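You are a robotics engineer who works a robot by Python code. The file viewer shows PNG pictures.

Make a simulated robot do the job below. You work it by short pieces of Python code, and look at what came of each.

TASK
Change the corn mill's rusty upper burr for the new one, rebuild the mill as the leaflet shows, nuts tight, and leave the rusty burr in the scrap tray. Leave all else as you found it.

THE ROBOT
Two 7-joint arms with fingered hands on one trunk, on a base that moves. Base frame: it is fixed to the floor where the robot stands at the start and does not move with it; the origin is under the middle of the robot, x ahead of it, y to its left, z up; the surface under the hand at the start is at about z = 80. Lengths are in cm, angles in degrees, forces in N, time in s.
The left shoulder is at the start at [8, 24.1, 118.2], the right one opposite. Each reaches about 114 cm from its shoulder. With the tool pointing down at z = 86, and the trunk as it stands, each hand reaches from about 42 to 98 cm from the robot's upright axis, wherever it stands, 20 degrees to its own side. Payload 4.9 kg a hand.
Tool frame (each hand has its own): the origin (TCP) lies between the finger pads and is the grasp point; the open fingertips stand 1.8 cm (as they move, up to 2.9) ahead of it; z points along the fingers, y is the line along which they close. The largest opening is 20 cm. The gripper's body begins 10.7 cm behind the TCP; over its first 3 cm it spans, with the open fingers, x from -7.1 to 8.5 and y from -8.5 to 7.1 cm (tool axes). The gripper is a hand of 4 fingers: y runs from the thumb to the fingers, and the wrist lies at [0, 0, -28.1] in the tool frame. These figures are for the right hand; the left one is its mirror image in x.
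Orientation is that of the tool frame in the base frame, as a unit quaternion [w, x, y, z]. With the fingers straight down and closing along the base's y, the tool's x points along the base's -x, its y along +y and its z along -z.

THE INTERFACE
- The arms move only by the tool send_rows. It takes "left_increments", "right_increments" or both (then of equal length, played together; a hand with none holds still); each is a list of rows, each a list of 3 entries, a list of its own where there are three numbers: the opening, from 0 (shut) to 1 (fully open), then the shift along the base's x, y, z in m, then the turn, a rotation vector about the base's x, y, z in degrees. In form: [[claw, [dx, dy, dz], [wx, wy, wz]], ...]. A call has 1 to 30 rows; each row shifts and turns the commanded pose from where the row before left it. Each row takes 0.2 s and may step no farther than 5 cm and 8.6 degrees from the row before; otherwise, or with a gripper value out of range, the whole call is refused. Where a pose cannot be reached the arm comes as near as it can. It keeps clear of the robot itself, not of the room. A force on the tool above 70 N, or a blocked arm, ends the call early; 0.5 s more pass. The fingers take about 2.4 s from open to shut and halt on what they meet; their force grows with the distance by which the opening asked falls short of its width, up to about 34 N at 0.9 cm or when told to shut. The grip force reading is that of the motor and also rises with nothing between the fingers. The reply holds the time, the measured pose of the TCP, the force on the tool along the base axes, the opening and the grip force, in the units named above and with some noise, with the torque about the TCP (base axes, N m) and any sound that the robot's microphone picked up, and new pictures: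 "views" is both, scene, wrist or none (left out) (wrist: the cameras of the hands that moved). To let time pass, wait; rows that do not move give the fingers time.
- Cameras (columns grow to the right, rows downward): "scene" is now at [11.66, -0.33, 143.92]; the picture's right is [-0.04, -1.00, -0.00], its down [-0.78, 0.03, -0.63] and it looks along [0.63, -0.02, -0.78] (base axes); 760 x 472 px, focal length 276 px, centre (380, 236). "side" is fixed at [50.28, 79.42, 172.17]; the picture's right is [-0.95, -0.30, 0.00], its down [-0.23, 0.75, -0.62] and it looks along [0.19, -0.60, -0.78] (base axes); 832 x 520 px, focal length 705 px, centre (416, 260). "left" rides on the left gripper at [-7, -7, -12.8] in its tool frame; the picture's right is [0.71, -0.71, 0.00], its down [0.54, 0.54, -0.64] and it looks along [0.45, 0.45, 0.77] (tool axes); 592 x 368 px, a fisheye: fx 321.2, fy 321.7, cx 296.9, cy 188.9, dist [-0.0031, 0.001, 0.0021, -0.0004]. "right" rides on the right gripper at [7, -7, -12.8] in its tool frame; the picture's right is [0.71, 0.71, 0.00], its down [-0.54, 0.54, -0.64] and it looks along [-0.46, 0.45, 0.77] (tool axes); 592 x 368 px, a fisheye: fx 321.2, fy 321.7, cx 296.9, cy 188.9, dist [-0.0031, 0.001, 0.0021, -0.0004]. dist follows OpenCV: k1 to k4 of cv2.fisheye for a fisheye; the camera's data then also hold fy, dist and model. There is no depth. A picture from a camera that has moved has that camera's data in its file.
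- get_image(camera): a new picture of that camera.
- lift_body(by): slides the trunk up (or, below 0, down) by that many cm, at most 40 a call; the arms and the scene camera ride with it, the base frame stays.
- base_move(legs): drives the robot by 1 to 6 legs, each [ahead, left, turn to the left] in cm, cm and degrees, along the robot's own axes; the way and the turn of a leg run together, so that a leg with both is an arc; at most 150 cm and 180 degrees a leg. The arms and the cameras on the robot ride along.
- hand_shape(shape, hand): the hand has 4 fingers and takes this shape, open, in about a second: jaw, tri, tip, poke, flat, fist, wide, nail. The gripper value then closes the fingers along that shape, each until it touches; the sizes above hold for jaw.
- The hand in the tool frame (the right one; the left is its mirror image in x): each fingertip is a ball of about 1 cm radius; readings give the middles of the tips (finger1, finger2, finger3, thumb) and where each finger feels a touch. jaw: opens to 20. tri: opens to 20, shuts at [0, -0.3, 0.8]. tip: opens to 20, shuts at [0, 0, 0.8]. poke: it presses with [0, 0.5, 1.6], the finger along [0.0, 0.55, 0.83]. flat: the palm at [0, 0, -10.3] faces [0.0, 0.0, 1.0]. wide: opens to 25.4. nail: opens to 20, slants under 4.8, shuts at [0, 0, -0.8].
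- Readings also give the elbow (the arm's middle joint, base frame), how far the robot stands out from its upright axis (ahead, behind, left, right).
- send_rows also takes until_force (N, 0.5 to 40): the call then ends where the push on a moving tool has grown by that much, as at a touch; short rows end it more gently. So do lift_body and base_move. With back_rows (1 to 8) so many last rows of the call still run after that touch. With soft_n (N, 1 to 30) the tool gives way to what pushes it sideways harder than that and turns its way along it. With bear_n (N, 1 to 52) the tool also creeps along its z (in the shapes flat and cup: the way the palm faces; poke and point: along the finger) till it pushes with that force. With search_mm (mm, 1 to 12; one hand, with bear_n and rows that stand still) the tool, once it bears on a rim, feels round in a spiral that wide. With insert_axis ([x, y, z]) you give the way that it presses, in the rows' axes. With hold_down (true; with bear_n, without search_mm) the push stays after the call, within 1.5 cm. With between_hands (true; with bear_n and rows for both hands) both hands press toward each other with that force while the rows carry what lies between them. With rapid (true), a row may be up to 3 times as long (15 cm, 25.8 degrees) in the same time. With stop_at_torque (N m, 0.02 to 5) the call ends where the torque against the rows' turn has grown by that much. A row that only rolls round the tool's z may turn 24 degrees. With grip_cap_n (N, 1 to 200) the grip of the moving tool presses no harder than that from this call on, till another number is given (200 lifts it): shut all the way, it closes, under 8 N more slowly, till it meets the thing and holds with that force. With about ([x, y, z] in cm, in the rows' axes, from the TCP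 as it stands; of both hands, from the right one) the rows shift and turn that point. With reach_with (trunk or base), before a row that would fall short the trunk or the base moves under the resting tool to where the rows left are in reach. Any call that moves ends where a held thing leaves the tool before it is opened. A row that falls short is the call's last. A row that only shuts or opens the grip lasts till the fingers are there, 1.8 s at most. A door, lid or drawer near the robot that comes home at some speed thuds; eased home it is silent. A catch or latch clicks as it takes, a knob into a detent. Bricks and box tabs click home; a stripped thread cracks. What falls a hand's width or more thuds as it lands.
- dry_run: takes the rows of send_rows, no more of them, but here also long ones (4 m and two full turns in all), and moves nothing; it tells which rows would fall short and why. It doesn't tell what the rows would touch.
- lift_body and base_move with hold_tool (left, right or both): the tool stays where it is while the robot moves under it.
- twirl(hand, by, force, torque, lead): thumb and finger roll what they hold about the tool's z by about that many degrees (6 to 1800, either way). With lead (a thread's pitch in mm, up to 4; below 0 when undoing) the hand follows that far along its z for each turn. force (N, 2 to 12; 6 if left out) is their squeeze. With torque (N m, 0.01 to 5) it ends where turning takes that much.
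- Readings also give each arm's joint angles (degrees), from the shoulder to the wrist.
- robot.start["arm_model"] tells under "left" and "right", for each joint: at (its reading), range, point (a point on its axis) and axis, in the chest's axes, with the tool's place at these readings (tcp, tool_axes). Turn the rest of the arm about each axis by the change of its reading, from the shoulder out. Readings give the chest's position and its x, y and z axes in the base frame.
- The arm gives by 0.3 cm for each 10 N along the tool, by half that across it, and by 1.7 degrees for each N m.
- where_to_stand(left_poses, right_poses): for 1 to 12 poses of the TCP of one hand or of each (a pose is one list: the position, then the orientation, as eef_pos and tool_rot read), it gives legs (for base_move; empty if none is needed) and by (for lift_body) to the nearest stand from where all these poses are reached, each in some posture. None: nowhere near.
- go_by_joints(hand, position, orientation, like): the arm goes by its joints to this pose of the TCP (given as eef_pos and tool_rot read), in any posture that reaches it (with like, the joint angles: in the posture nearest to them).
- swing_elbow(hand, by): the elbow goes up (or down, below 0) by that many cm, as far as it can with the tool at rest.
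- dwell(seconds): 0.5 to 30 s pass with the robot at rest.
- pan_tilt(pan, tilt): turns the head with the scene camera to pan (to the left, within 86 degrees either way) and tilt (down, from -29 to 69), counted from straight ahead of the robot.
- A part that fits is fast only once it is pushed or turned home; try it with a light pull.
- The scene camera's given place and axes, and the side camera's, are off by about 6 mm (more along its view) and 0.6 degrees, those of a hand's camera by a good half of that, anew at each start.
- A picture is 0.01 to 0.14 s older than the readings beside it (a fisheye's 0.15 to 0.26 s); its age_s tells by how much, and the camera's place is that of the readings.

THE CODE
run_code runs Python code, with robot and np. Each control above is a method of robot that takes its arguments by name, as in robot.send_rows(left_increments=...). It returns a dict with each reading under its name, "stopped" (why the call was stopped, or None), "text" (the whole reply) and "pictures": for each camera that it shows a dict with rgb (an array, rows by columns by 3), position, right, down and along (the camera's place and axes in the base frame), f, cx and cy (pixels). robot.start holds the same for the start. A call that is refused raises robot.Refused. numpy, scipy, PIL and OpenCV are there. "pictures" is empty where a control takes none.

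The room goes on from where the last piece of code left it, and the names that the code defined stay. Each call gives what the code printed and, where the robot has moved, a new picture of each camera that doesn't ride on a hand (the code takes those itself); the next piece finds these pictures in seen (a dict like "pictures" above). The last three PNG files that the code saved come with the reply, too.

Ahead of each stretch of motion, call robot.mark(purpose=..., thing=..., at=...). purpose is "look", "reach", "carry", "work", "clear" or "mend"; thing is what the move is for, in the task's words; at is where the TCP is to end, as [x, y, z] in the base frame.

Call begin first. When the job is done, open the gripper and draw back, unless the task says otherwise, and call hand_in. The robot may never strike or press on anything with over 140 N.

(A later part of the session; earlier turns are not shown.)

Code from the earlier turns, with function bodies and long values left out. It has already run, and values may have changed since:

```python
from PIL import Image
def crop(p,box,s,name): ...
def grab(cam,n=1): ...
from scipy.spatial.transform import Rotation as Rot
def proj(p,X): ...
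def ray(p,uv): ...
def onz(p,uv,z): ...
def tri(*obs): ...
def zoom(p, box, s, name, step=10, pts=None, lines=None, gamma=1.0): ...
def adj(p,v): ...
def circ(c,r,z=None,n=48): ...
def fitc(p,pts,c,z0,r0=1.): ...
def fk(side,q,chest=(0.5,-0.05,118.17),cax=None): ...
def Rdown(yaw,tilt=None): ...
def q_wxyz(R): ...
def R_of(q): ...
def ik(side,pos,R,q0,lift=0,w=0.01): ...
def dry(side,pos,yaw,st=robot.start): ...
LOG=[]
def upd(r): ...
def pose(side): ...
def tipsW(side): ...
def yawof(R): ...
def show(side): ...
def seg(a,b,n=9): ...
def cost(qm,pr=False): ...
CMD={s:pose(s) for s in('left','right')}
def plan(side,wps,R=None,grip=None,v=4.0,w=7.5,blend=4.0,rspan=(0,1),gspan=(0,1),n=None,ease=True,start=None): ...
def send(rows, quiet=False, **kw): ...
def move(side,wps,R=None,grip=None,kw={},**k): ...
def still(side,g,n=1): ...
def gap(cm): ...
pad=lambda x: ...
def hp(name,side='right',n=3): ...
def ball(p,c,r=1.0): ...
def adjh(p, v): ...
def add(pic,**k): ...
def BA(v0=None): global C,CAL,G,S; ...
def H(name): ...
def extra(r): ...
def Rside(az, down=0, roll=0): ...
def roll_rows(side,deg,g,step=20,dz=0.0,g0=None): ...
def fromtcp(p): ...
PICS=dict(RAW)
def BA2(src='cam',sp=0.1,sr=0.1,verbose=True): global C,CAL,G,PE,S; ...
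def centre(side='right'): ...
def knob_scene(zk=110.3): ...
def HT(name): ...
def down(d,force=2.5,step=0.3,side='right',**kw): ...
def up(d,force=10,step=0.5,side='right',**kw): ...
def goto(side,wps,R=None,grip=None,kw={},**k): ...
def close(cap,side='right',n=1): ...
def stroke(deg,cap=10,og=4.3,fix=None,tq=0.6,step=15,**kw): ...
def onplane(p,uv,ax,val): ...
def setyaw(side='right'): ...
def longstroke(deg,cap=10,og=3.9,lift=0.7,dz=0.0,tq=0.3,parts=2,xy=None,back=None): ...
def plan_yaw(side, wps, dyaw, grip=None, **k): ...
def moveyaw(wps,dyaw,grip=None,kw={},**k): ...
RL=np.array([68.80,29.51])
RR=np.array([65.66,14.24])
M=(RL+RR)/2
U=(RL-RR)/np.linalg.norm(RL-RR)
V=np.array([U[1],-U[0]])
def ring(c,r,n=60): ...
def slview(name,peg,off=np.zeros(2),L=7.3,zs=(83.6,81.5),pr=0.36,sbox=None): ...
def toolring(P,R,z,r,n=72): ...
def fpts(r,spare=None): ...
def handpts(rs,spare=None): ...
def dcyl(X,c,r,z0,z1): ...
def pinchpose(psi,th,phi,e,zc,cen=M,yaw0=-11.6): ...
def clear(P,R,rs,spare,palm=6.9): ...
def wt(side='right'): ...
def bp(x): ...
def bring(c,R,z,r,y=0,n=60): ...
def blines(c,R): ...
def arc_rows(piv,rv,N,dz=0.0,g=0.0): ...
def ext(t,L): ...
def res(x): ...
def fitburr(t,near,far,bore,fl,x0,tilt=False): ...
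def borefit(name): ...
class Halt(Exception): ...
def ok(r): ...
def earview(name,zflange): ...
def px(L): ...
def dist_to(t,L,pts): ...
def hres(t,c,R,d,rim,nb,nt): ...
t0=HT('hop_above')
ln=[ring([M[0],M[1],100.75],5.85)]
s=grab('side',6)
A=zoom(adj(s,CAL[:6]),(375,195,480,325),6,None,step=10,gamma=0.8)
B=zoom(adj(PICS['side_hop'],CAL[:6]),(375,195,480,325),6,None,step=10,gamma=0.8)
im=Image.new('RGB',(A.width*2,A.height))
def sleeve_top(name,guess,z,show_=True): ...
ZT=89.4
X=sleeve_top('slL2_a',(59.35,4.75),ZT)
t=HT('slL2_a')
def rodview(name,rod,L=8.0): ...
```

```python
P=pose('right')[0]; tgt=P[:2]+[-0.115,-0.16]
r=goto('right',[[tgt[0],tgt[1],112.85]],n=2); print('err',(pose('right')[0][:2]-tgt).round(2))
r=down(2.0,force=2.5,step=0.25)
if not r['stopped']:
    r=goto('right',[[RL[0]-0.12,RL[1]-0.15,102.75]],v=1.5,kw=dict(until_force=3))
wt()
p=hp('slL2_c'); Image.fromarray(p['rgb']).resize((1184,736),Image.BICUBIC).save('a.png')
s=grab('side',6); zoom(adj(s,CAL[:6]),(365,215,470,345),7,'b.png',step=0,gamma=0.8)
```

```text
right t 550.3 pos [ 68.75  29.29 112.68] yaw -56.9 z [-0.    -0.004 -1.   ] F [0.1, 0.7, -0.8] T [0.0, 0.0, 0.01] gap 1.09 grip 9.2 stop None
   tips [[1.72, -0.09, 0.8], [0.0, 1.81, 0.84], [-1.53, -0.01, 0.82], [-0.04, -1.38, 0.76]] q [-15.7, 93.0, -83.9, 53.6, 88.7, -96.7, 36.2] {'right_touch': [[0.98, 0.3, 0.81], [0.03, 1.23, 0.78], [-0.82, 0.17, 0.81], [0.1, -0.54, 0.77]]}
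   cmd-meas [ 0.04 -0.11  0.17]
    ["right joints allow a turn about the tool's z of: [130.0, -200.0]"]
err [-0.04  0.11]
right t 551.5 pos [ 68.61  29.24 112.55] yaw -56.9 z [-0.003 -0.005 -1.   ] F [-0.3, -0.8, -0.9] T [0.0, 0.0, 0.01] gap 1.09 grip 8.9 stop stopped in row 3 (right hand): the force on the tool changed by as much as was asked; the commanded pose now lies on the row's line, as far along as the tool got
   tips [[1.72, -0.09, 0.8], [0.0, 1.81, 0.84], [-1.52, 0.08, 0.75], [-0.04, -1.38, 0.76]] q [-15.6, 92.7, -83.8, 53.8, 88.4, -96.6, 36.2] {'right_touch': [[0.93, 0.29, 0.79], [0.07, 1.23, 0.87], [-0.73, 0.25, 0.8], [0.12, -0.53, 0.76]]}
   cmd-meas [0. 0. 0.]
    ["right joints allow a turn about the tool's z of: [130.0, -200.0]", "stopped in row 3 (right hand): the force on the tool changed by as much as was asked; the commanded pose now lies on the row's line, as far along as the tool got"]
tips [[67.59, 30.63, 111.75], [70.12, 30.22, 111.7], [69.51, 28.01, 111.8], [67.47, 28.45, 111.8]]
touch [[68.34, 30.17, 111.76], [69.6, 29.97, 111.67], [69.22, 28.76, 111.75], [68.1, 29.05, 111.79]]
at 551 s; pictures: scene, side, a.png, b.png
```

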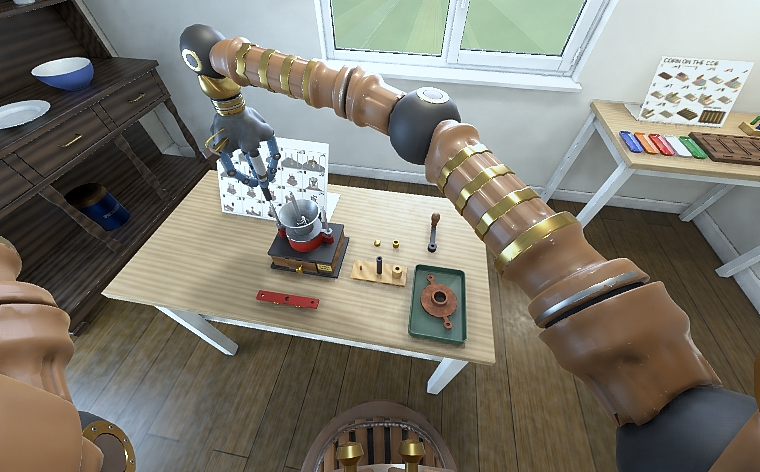

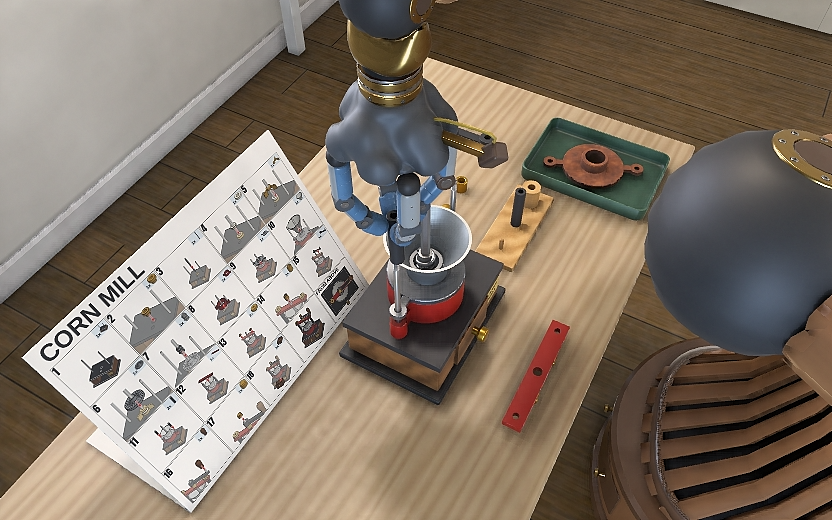

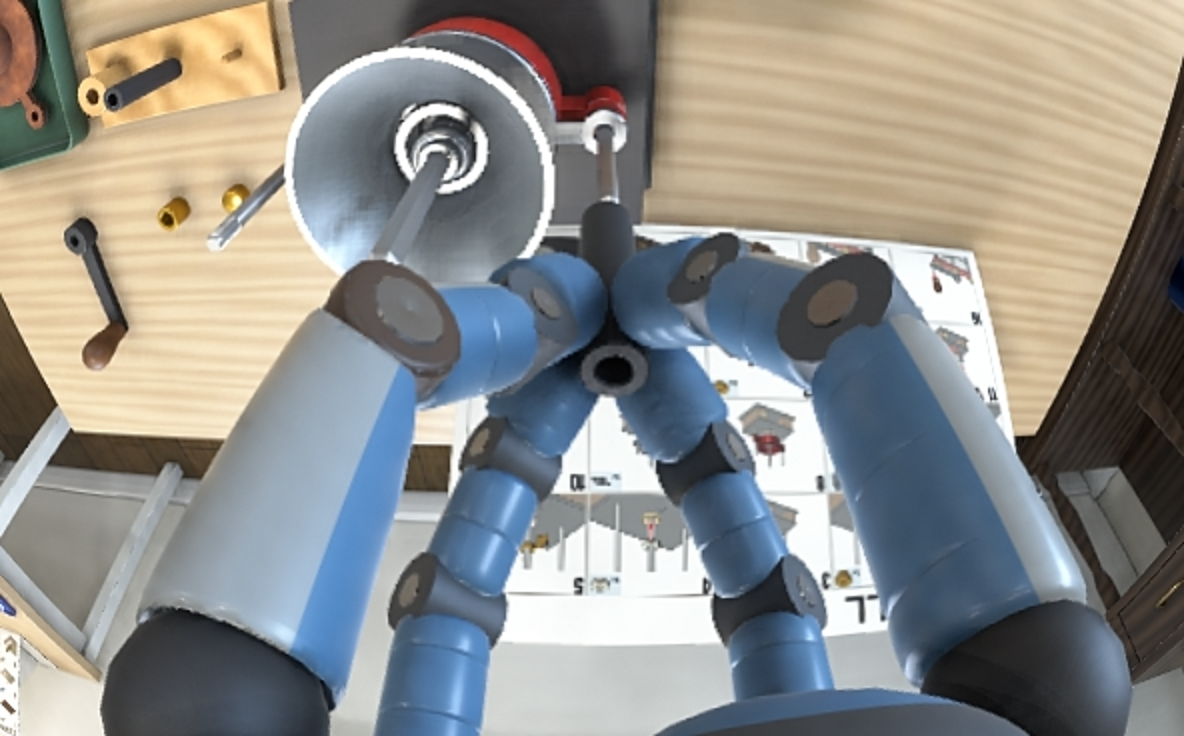

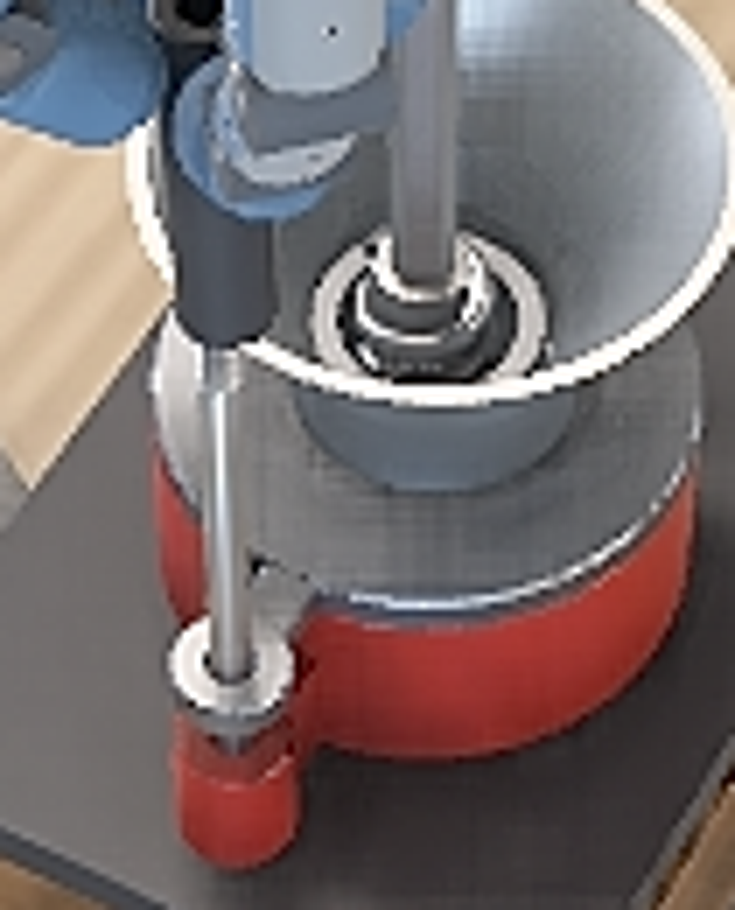

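```python
rodview('slL2_d',RL,L=7.9)
sa=PICS['s_slL2_d']; a=sa['rgb'].astype(float).mean(2)
for v in (252,254,256,258,266,268,272,276): print(v,a[v,386:408].round().astype(int))
```

```text
centre tool [0.11 0.21] r 1.62 world [ 68.72  29.45 111.76]
pred foot ring hand [293.1 317.8 101.2 123.4] side [389.2 403.7 255.  266.3] rod top side [[396.4 261.1]] rod hand [[303.4, 74.1], [304.2, 89.0], [304.9, 103.2]]
252 [149 248 251 161  35  59  58  61  63  64  65  62  59  57  55  55  56  40
  74  80  71  71]
254 [167 155 246 255  30  57  58  60  62  64  66  62  59  57  56  55  55  44
  75  80  75  74]
256 [165 170 176 186  43  59  58  58  62  65  65  63  61  57  56  55  55  47
  61  86  77  79]
258 [170 182 185  57  61  59  58  59  62  65  66  63  61  59  57  57  56  53
  51  88  80  86]
266 [ 62 176 224 208 207 206 195 255  81 108  97 124 171 125 105  71 166 255
 253 251 254 255]
268 [138 255 206 197 202 199 196 255  88 129 124 145 181 132 103 110 105 114
  84  60 159 255]
272 [ 81 163 202 178 179 179 183 137 117 194 254 121 130 113 108 108 101 106
 101 107 110  64]
276 [ 89 104 169 157 151 152 154 136 123 152 255 123 121 108 103 105  99 101
 104  97  99 106]
at 551 s; pictures: a.png
```

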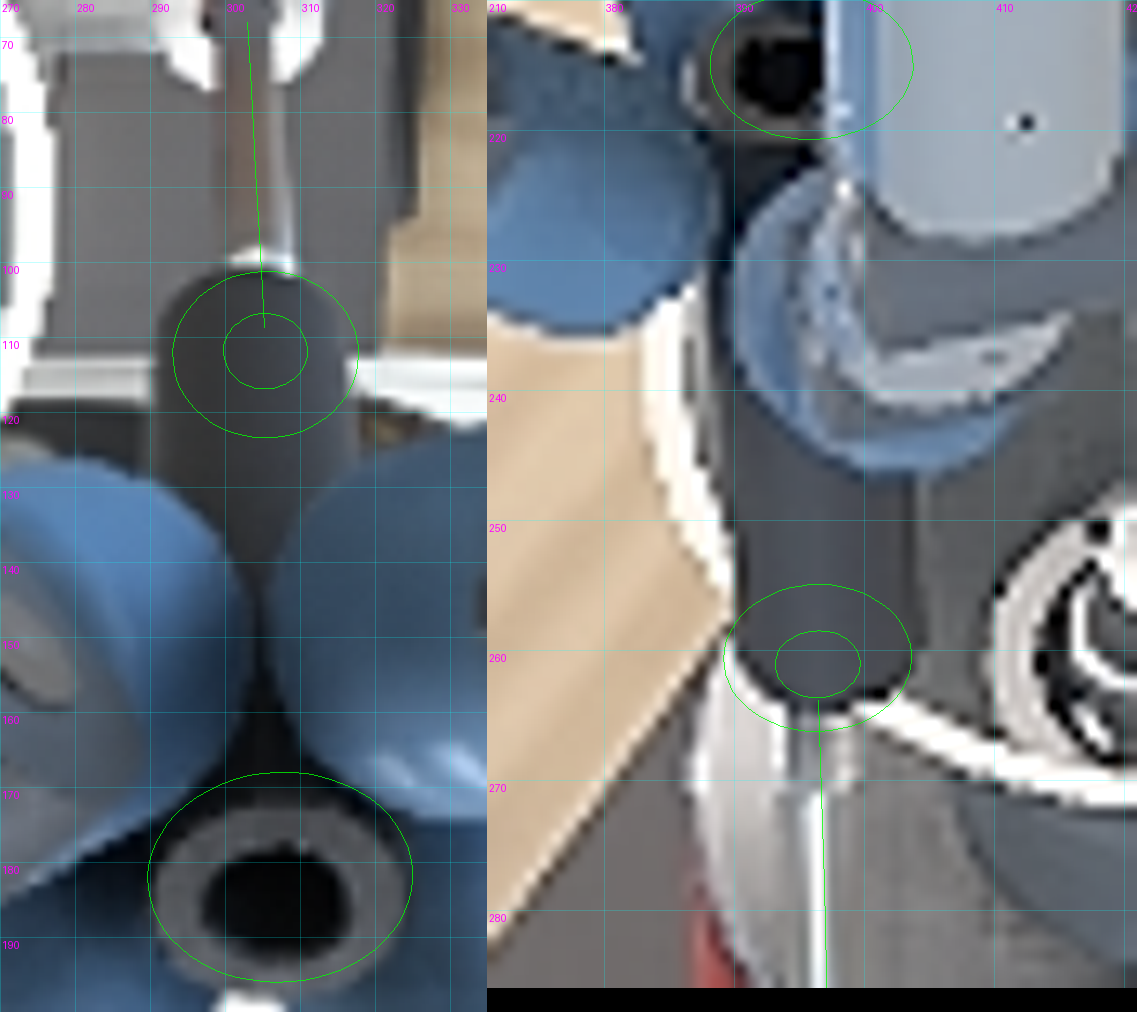

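```python
setyaw(); P=pose('right')[0]
rows=[[0.0,[0.0013,0.0009,0.0005],[0,0,0]]]+[[0.0,[0,0,-0.0025],[0,0,0]]]*7
r=send({'right':rows},until_force=2.5)
if not r['stopped']:
    r=goto('right',[[RL[0]-0.12,RL[1]-0.15,102.75]],v=1.5,kw=dict(until_force=3))
wt()
p=hp('slL2_c'); Image.fromarray(p['rgb']).resize((1184,736),Image.BICUBIC).save('a.png')
s=grab('side',6); zoom(adj(s,CAL[:6]),(365,215,470,345),7,'b.png',step=0,gamma=0.8)
```

```text
right t 552.6 pos [ 68.78  29.34 112.39] yaw -56.9 z [-0.003 -0.005 -1.   ] F [0.3, -0.3, -0.2] T [0.02, -0.03, -0.01] gap 1.08 grip 9.0 stop stopped in row 3 (right hand): the force on the tool changed by as much as was asked; the commanded pose now lies on the row's line, as far along as the tool got
   tips [[1.72, -0.09, 0.8], [0.0, 1.81, 0.84], [-1.52, 0.08, 0.75], [-0.04, -1.38, 0.76]] q [-15.9, 92.7, -83.7, 53.3, 88.3, -96.7, 36.0] {'right_touch': [[1.03, 0.34, 0.78], [0.09, 1.18, 0.75], [-0.77, 0.21, 0.79], [0.1, -0.57, 0.76]]}
   cmd-meas [0. 0. 0.]
    ["right joints allow a turn about the tool's z of: [130.0, -200.0]", "stopped in row 3 (right hand): the force on the tool changed by as much as was asked; the commanded pose now lies on the row's line, as far along as the tool got"]
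tips [[67.76, 30.73, 111.59], [70.29, 30.32, 111.54], [69.68, 28.11, 111.64], [67.64, 28.55, 111.64]]
touch [[68.5, 30.38, 111.61], [69.72, 30.06, 111.63], [69.37, 28.81, 111.6], [68.25, 29.11, 111.63]]
at 553 s; pictures: scene, side, a.png, b.png
```

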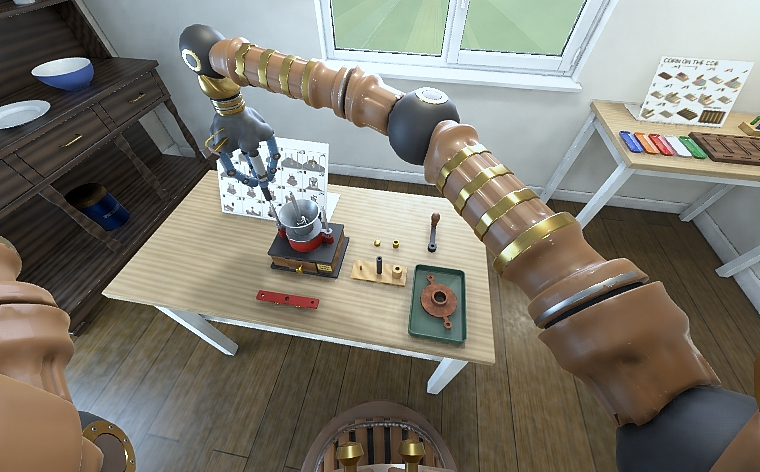

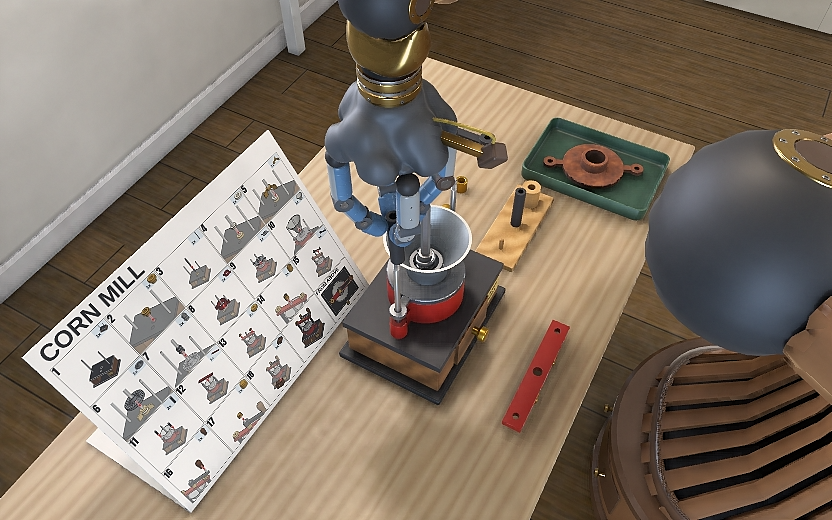

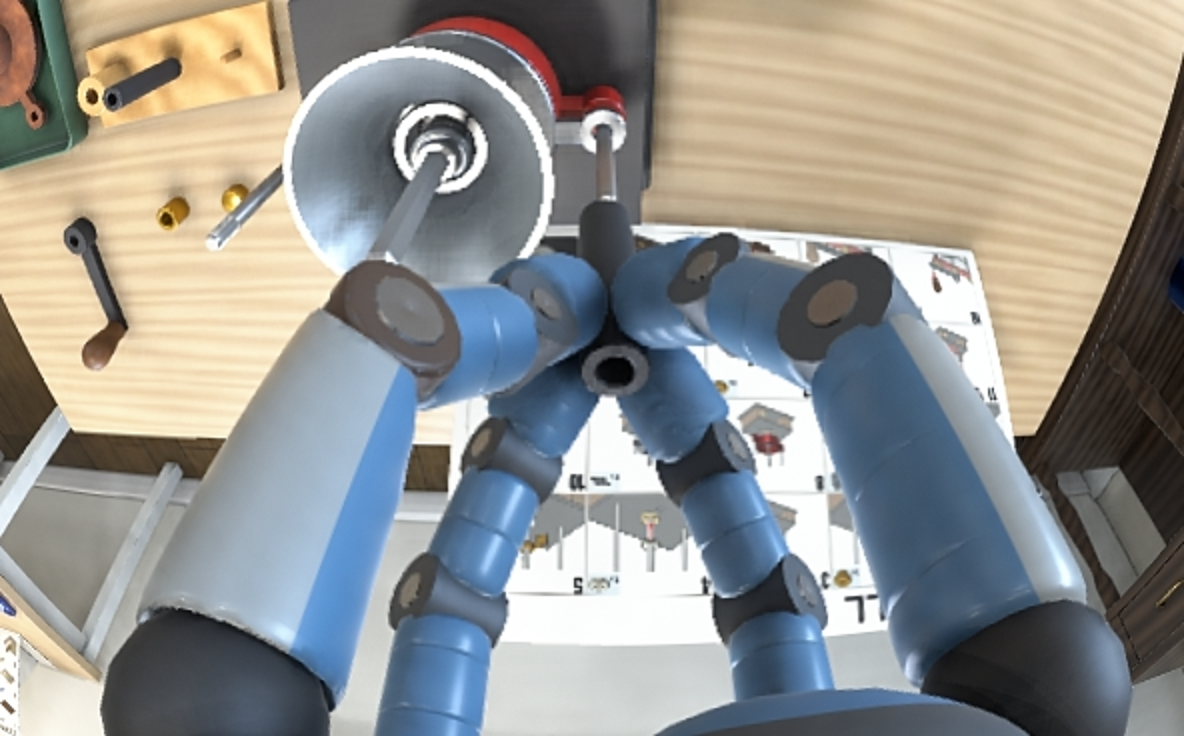

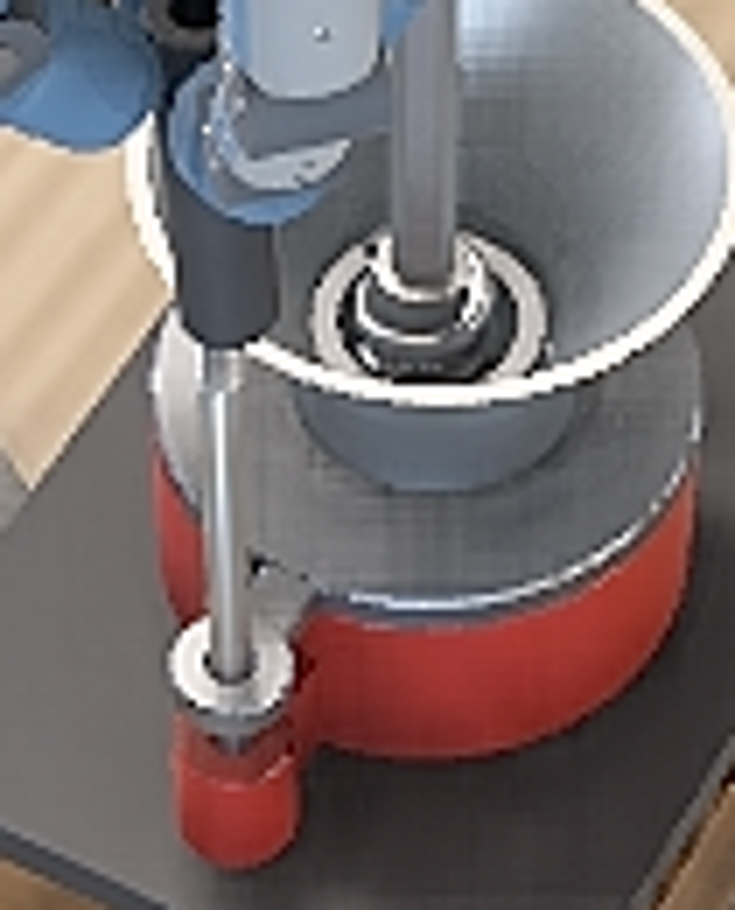

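```python
robot.mark(purpose='mend',thing='left sleeve',at=[RL[0],RL[1],102.7])
setyaw(); P=pose('right')[0]; cc=centre()
foot=np.array([RL[0],RL[1]])-0.19*V[:2]-0.14*U[:2]
lean=(cc[:2]-foot)/7.1; print('lean',np.degrees(lean).round(1))
rv=np.degrees([lean[1],-lean[0],0])*0.8
Q=Rot.from_rotvec(np.radians(rv)); F=np.array([foot[0],foot[1],104.55]); Pn=np.array([RL[0],RL[1],104.55+0.4])+Q.apply(P-F)
r=send({'right':[[0.0,[0,0,0.004],[0,0,0]]]},quiet=True)
r=move('right',[Pn],Q*CMD['right'][1],n=2)
rodview('slL2_e',RL,L=7.85)
a=PICS['s_slL2_e']['rgb'].astype(float).mean(2)
for v in (252,254,256,268,272): print(v,a[v,386:408].round().astype(int))
```

```text
centre tool [0.11 0.21] r 1.62 world [ 68.89  29.55 111.6 ]
lean [2.5 1.1]
right t 554.2 pos [ 68.64  29.32 112.9 ] yaw -56.7 z [ 0.034  0.013 -0.999] F [-0.1, 0.5, -1.2] T [-0.02, 0.0, 0.0] gap 1.08 grip 9.5 stop None
   tips [[1.77, 0.07, 0.76], [0.0, 1.81, 0.84], [-1.52, 0.08, 0.75], [-0.04, -1.38, 0.76]] q [-14.3, 92.8, -83.6, 57.2, 87.0, -95.3, 38.1] {'right_touch': [[1.03, 0.25, 0.78], [0.06, 1.17, 0.77], [-0.77, 0.18, 0.89], [0.08, -0.57, 0.82]]}
   cmd-meas [ 0.08  0.   -0.11]
    ["right joints allow a turn about the tool's z of: [130.0, -200.0]"]
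   centre tool [0.13 0.21] r 1.63 world [ 68.77  29.55 112.13]
pred foot ring hand [289.  313.9  98.1 120.2] side [389.1 403.6 252.9 264.2] rod top side [[396.4 261.1]] rod hand [[297.9, 67.5], [299.2, 82.8], [300.4, 97.4]]
252 [166  45  56  57  58  61  65  64  63  61  59  58  58  57  56  59  95  88
  76  76  70  72]
254 [184  45  58  57  58  61  65  64  63  61  59  57  58  56  55  59  94  77
  82  76  75  75]
256 [184  49  58  57  57  61  66  64  63  61  59  58  57  57  54  60  96  83
  81  83  78  77]
268 [138 255 206 199 202 200 194 255  89 130 124 145 180 132 102 109 101 111
  85  60 166 255]
272 [ 82 162 200 177 177 178 181 137 118 193 254 121 129 113 109 109  99 101
  96 109 110  64]
at 554 s; pictures: scene, side, a.png
```

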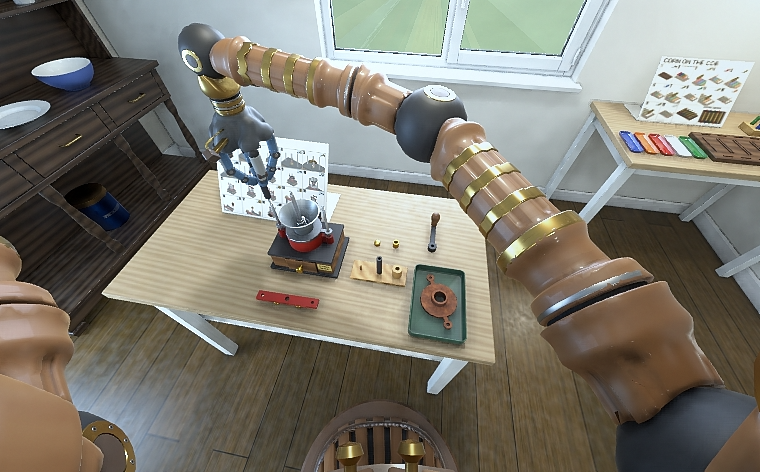

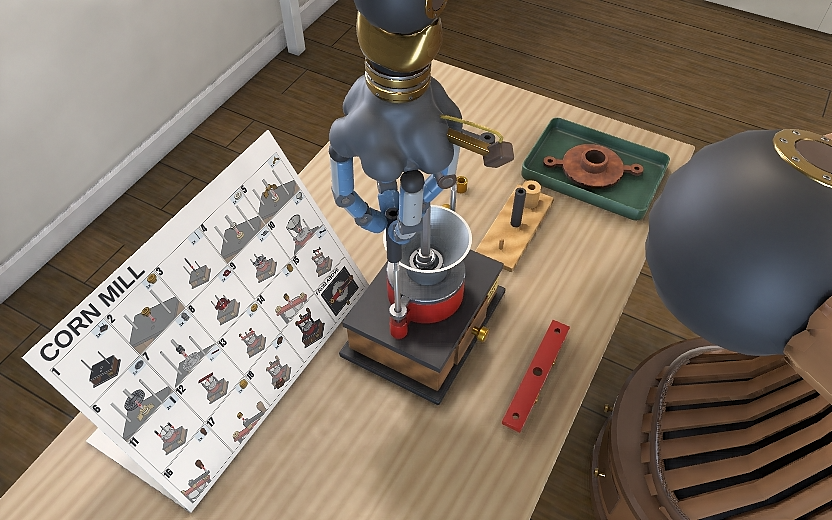

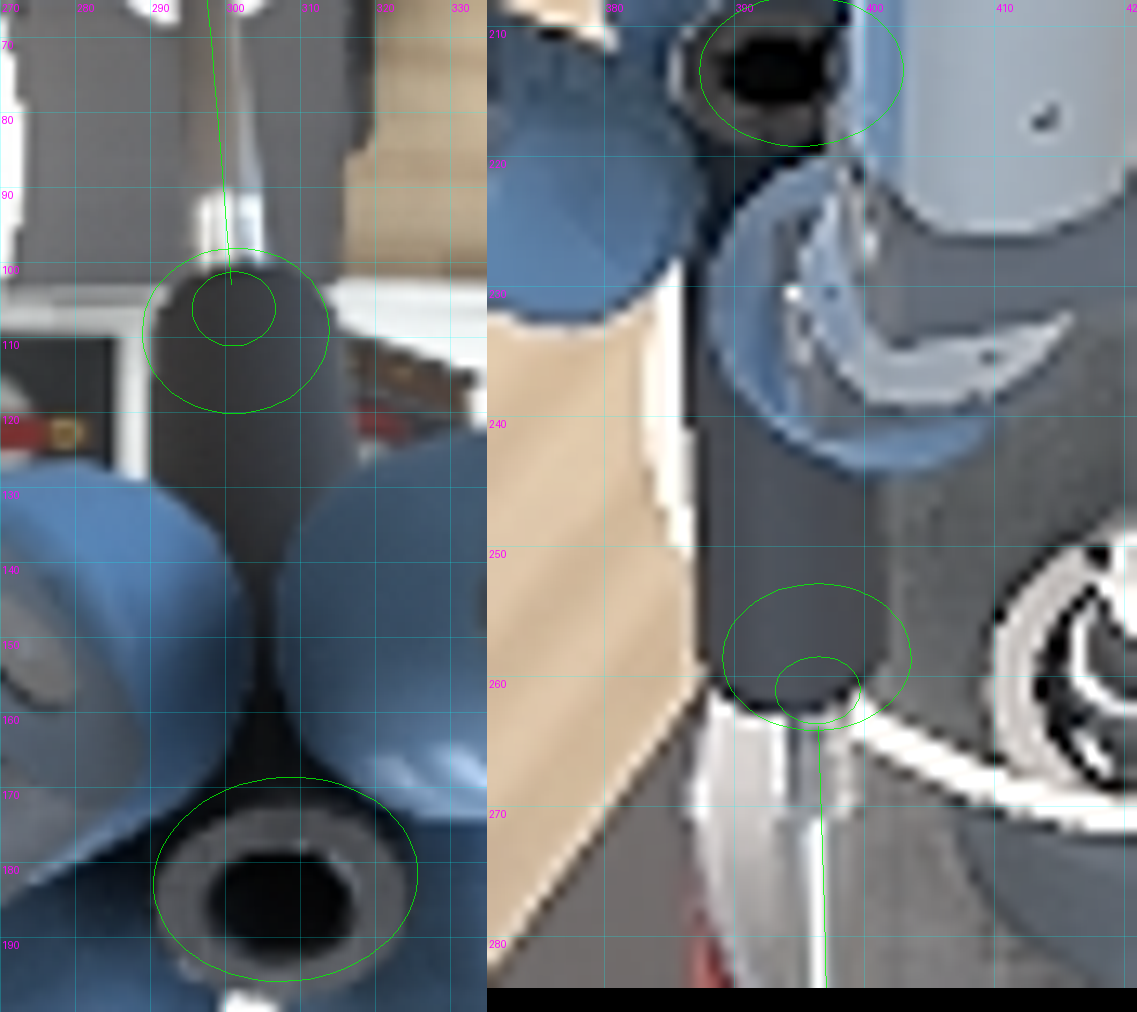

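```python
r=send({'right':[[0.0,[-0.0022,-0.0006,-0.001],[0,0,0]]]+still('right',0.0,2)})
rodview('slL2_f',RL,L=7.85)
a=PICS['s_slL2_f']['rgb'].astype(float).mean(2)
for v in (252,254,256): print(v,a[v,386:408].round().astype(int))
```

```text
right t 554.9 pos [ 68.49  29.42 112.8 ] yaw -56.7 z [ 0.034  0.013 -0.999] F [0.6, 1.5, -0.4] T [0.02, -0.04, 0.0] gap 1.09 grip 9.6 stop None
   tips [[1.77, 0.07, 0.76], [0.0, 1.81, 0.84], [-1.52, 0.08, 0.75], [-0.04, -1.38, 0.76]] q [-14.0, 92.7, -83.5, 58.1, 86.9, -95.3, 38.6] {'right_touch': [[0.99, 0.26, 0.79], [0.05, 1.21, 0.82], [-0.85, 0.19, 0.76], [0.06, -0.62, 0.77]]}
   cmd-meas [ 0.01 -0.16 -0.11]
    ["right joints allow a turn about the tool's z of: [130.0, -210.0]"]
   centre tool [0.13 0.21] r 1.63 world [ 68.62  29.65 112.03]
pred foot ring hand [288.  312.9 100.2 122.2] side [389.1 403.6 253.4 264.7] rod top side [[396.4 261.1]] rod hand [[297.2, 69.4], [298.4, 85.1], [299.6, 99.9]]
252 [149 249 252 169  42  61  59  61  63  65  64  61  59  56  55  55  57  38
  83  83  73  74]
254 [168 157 251 184  43  63  59  61  64  64  65  62  59  57  55  55  56  39
  87  82  78  79]
256 [165 169 188 146  50  61  60  60  63  65  65  62  60  57  57  55  57  42
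  85  90  83  83]
at 555 s; pictures: scene, side, a.png
```

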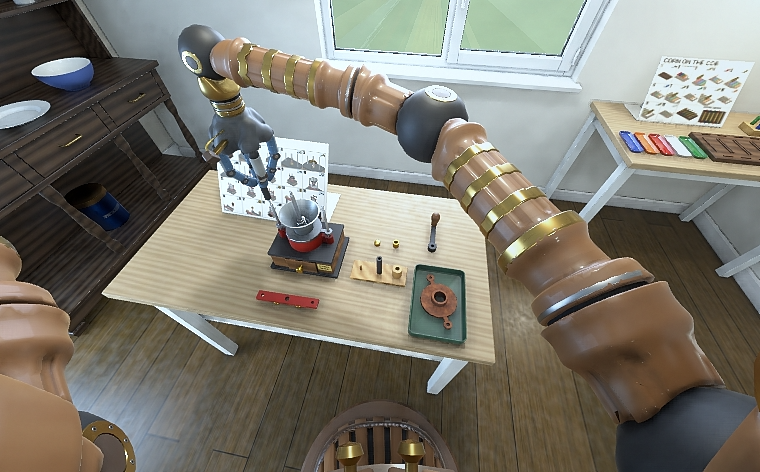

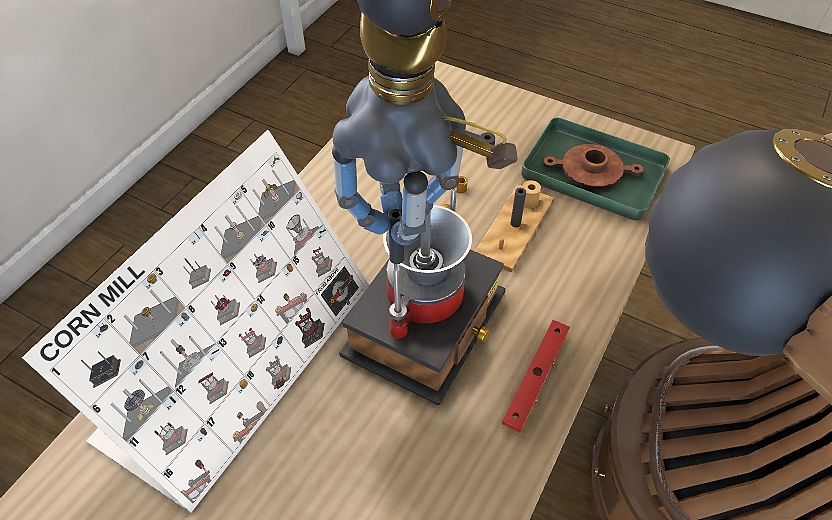

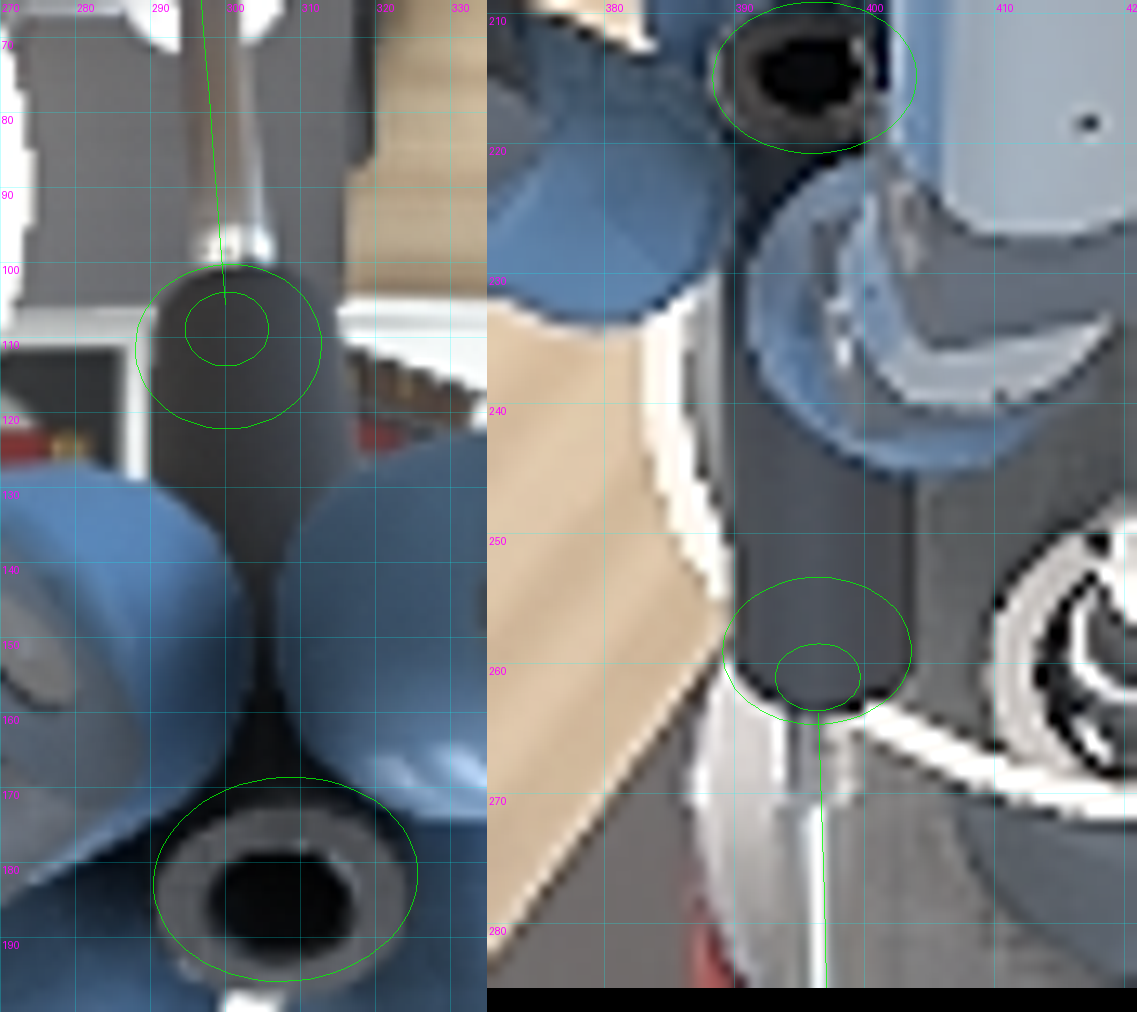

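```python
rows=[[0.0,[0.0005,-0.0003,-0.001],[0,0,0]]]+[[0.0,[0,0,-0.0025],[0,0,0]]]*7
r=send({'right':rows},until_force=3)
if not r['stopped']:
    P=CMD['right'][0]
    r=move('right',[[P[0]+0.08,P[1],102.75]],v=1.5,kw=dict(until_force=3))
wt()
p=hp('slL2_c'); Image.fromarray(p['rgb']).resize((1184,736),Image.BICUBIC).save('a.png')
s=grab('side',6); zoom(adj(s,CAL[:6]),(365,215,470,345),7,'b.png',step=0,gamma=0.8)
```

```text
right t 556.9 pos [ 68.58  29.26 110.8 ] yaw -56.7 z [ 0.034  0.013 -0.999] F [-0.4, 0.4, -1.1] T [-0.02, -0.01, -0.03] gap 1.09 grip 8.9 stop None
   tips [[1.77, 0.07, 0.76], [0.0, 1.81, 0.84], [-1.52, 0.08, 0.75], [-0.04, -1.38, 0.76]] q [-13.9, 91.3, -83.8, 58.2, 85.9, -94.4, 38.6] {'right_touch': [[0.99, 0.29, 0.75], [0.11, 1.24, 0.76], [-0.8, 0.23, 0.79], [0.05, -0.61, 0.78]]}
   cmd-meas [-0.03 -0.03  0.04]
    ["right joints allow a turn about the tool's z of: [130.0, -210.0]"]
right t 560.2 pos [ 68.62  29.29 105.07] yaw -56.7 z [ 0.034  0.013 -0.999] F [1.2, 0.2, -1.3] T [0.02, -0.03, 0.02] gap 1.09 grip 9.5 stop stopped in row 7 (right hand): the force on the tool changed by as much as was asked; the commanded pose now lies on the row's line, as far along as the tool got
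   tips [[1.74, -0.02, 0.85], [0.0, 1.81, 0.84], [-1.52, 0.08, 0.75], [-0.04, -1.38, 0.76]] q [-13.5, 87.6, -85.7, 58.9, 83.9, -90.8, 38.9] {'right_touch': [[1.13, 0.33, 0.82], [0.11, 1.19, 0.79], [-0.83, 0.19, 0.82], [0.16, -0.61, 0.71]]}
   cmd-meas [0. 0. 0.]
    ["right joints allow a turn about the tool's z of: [130.0, -210.0]", "stopped in row 7 (right hand): the force on the tool changed by as much as was asked; the commanded pose now lies on the row's line, as far along as the tool got"]
tips [[67.68, 30.74, 104.21], [70.16, 30.29, 104.3], [69.55, 28.07, 104.34], [67.52, 28.51, 104.26]]
touch [[68.3, 30.43, 104.25], [69.58, 30.05, 104.32], [69.26, 28.71, 104.26], [68.05, 29.1, 104.34]]
at 560 s; pictures: scene, side, a.png, b.png
```

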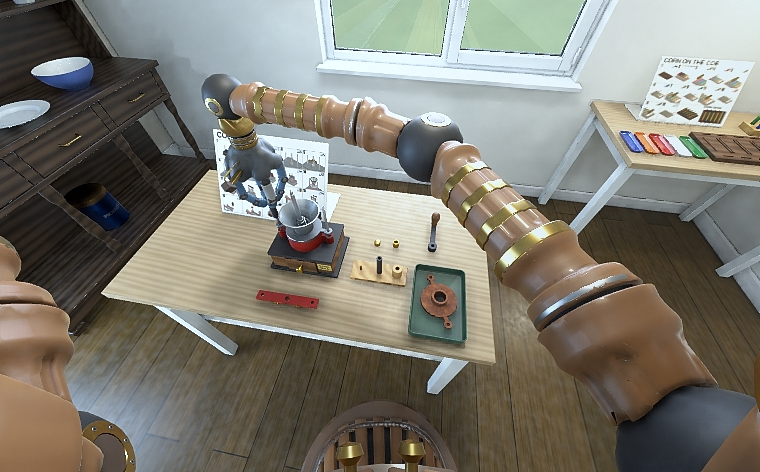

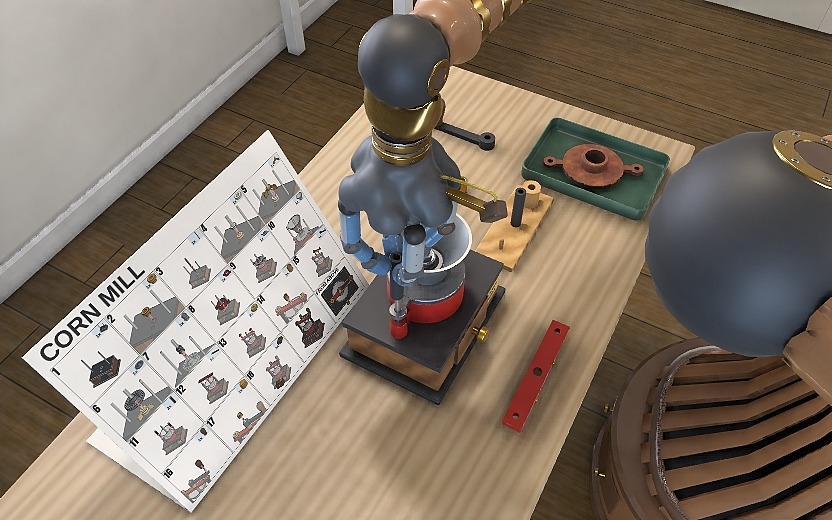

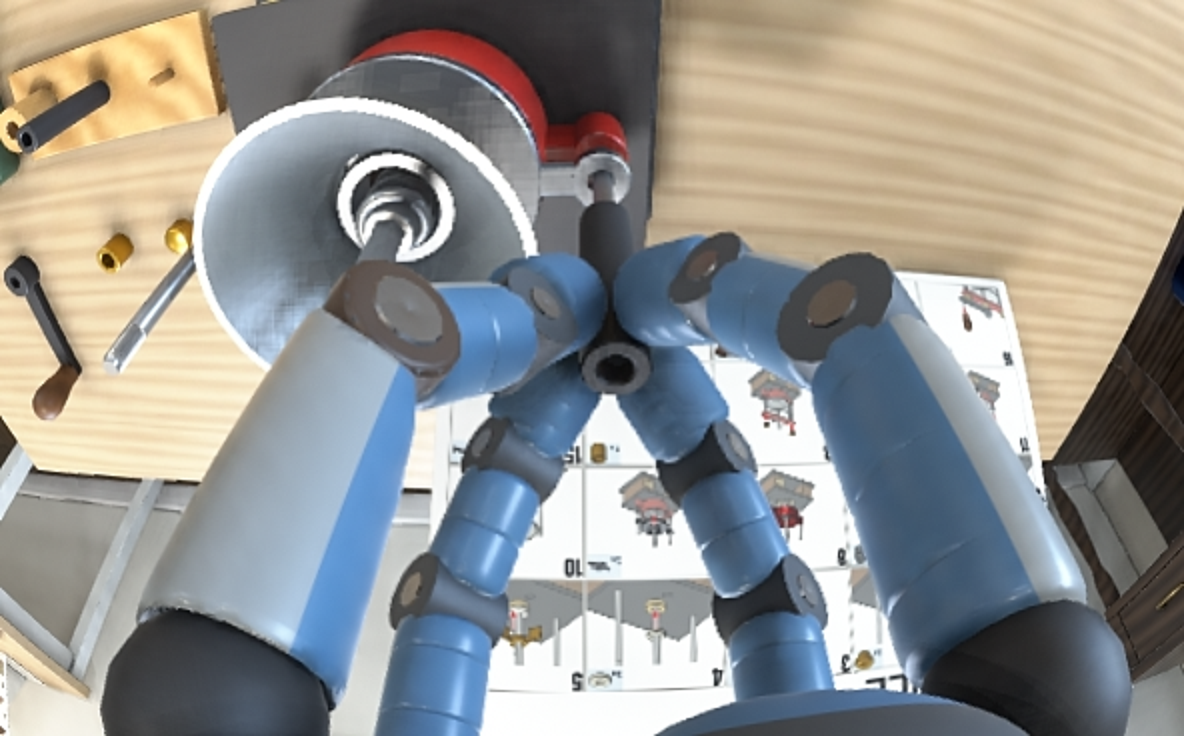

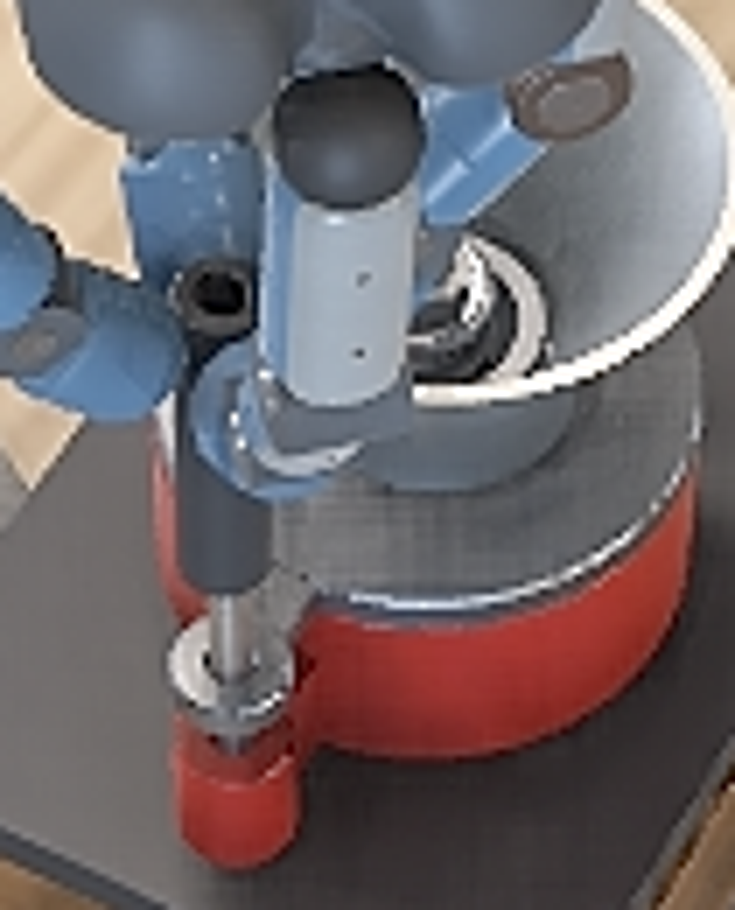

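```python
try:
    robot.mark(purpose='carry',thing='left sleeve',at=[RL[0],RL[1],102.8])
    P=pose('right')[0]
    r=ok(move('right',[[P[0]+0.07,P[1]+0.03,102.8]],v=0.8,kw=dict(until_force=6)))
    robot.mark(purpose='clear',thing='left sleeve',at=[RL[0],RL[1],108])
    r=ok(send({'right':still('right',gap(2.6),2)},quiet=True))
    r=ok(move('right',[[RL[0],RL[1],107]],Rdown(-56.8),gap(3.6),v=2,gspan=(0.3,1)))
    hp('slL2_g'); t=HT('slL2_g'); zoom(t,(260,70,345,200),7,'a.png',step=10,lines=[ring([RL[0],RL[1],102.05],0.88),ring([RL[0],RL[1],104.55],0.4)])
    robot.mark(purpose='reach',thing='right sleeve',at=[58.15,-1.25,89.1])
    r=ok(move('right',[[RL[0]-0.3,RL[1],114],[60,14,113],[58.15,-1.25,102],[58.15,-1.25,92.5]],None,gap(4.0),blend=[2.5,7,5]))
    hp('slR2_a'); X=sleeve_top('slR2_a',(58.15,-1.25),ZT); t=HT('slR2_a')
    zoom(t,(260,70,345,200),7,'b.png',step=10,lines=[ring([X[0],X[1],ZT],0.85),ring([X[0],X[1],81.1],0.85)])
except Halt as e: print('HALT',e)
```

```text
right t 561.9 pos [ 68.54  29.25 102.81] yaw -56.7 z [ 0.034  0.013 -0.999] F [1.2, -0.3, -1.2] T [0.07, -0.03, -0.03] gap 1.09 grip 8.6 stop None
   tips [[1.74, -0.02, 0.85], [0.0, 1.81, 0.84], [-1.39, 0.0, 0.83], [-0.04, -1.38, 0.76]] q [-13.6, 85.9, -86.1, 58.6, 82.6, -89.7, 38.7] {'right_touch': [[0.99, 0.25, 0.8], [0.06, 1.06, 0.8], [-0.81, 0.12, 0.8], [0.14, -0.7, 0.83]]}
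   cmd-meas [ 0.15  0.07 -0.01]
    ["right joints allow a turn about the tool's z of: [130.0, -210.0]"]
right t 564.7 pos [ 68.73  29.57 107.19] yaw -56.7 z [-0.004  0.005 -1.   ] F [1.4, -0.8, 0.7] T [0.01, 0.02, -0.04] gap 3.55 grip 0.0 stop None
   tips [[2.75, 0.05, 0.84], [0.02, 2.75, 0.77], [-2.77, 0.06, 0.8], [-0.01, -2.85, 0.77]] q [-15.3, 88.2, -83.3, 54.6, 84.7, -94.0, 36.3] {}
   cmd-meas [ 0.07 -0.06 -0.19]
    ["right joints allow a turn about the tool's z of: [140.0, -200.0]"]
right t 569.0 pos [58.06 -1.21 92.56] yaw -56.7 z [-0.002  0.001 -1.   ] F [-0.6, 0.2, -0.3] T [0.02, -0.02, 0.01] gap 3.91 grip 0.1 stop None
   tips [[2.92, -0.01, 0.72], [0.01, 3.0, 0.8], [-2.97, 0.04, 0.82], [0.02, -3.04, 0.87]] q [29.3, 76.1, -96.2, 110.1, 74.8, -88.9, 48.4] {}
   cmd-meas [ 0.09 -0.04 -0.06]
    ["right joints allow a turn about the tool's z of: [130.0, -220.0]"]
hole px [304.1 146.9] area 136.0 -> [58.2 -1.1 89.4]
at 569 s; pictures: scene, side, a.png, b.png
```

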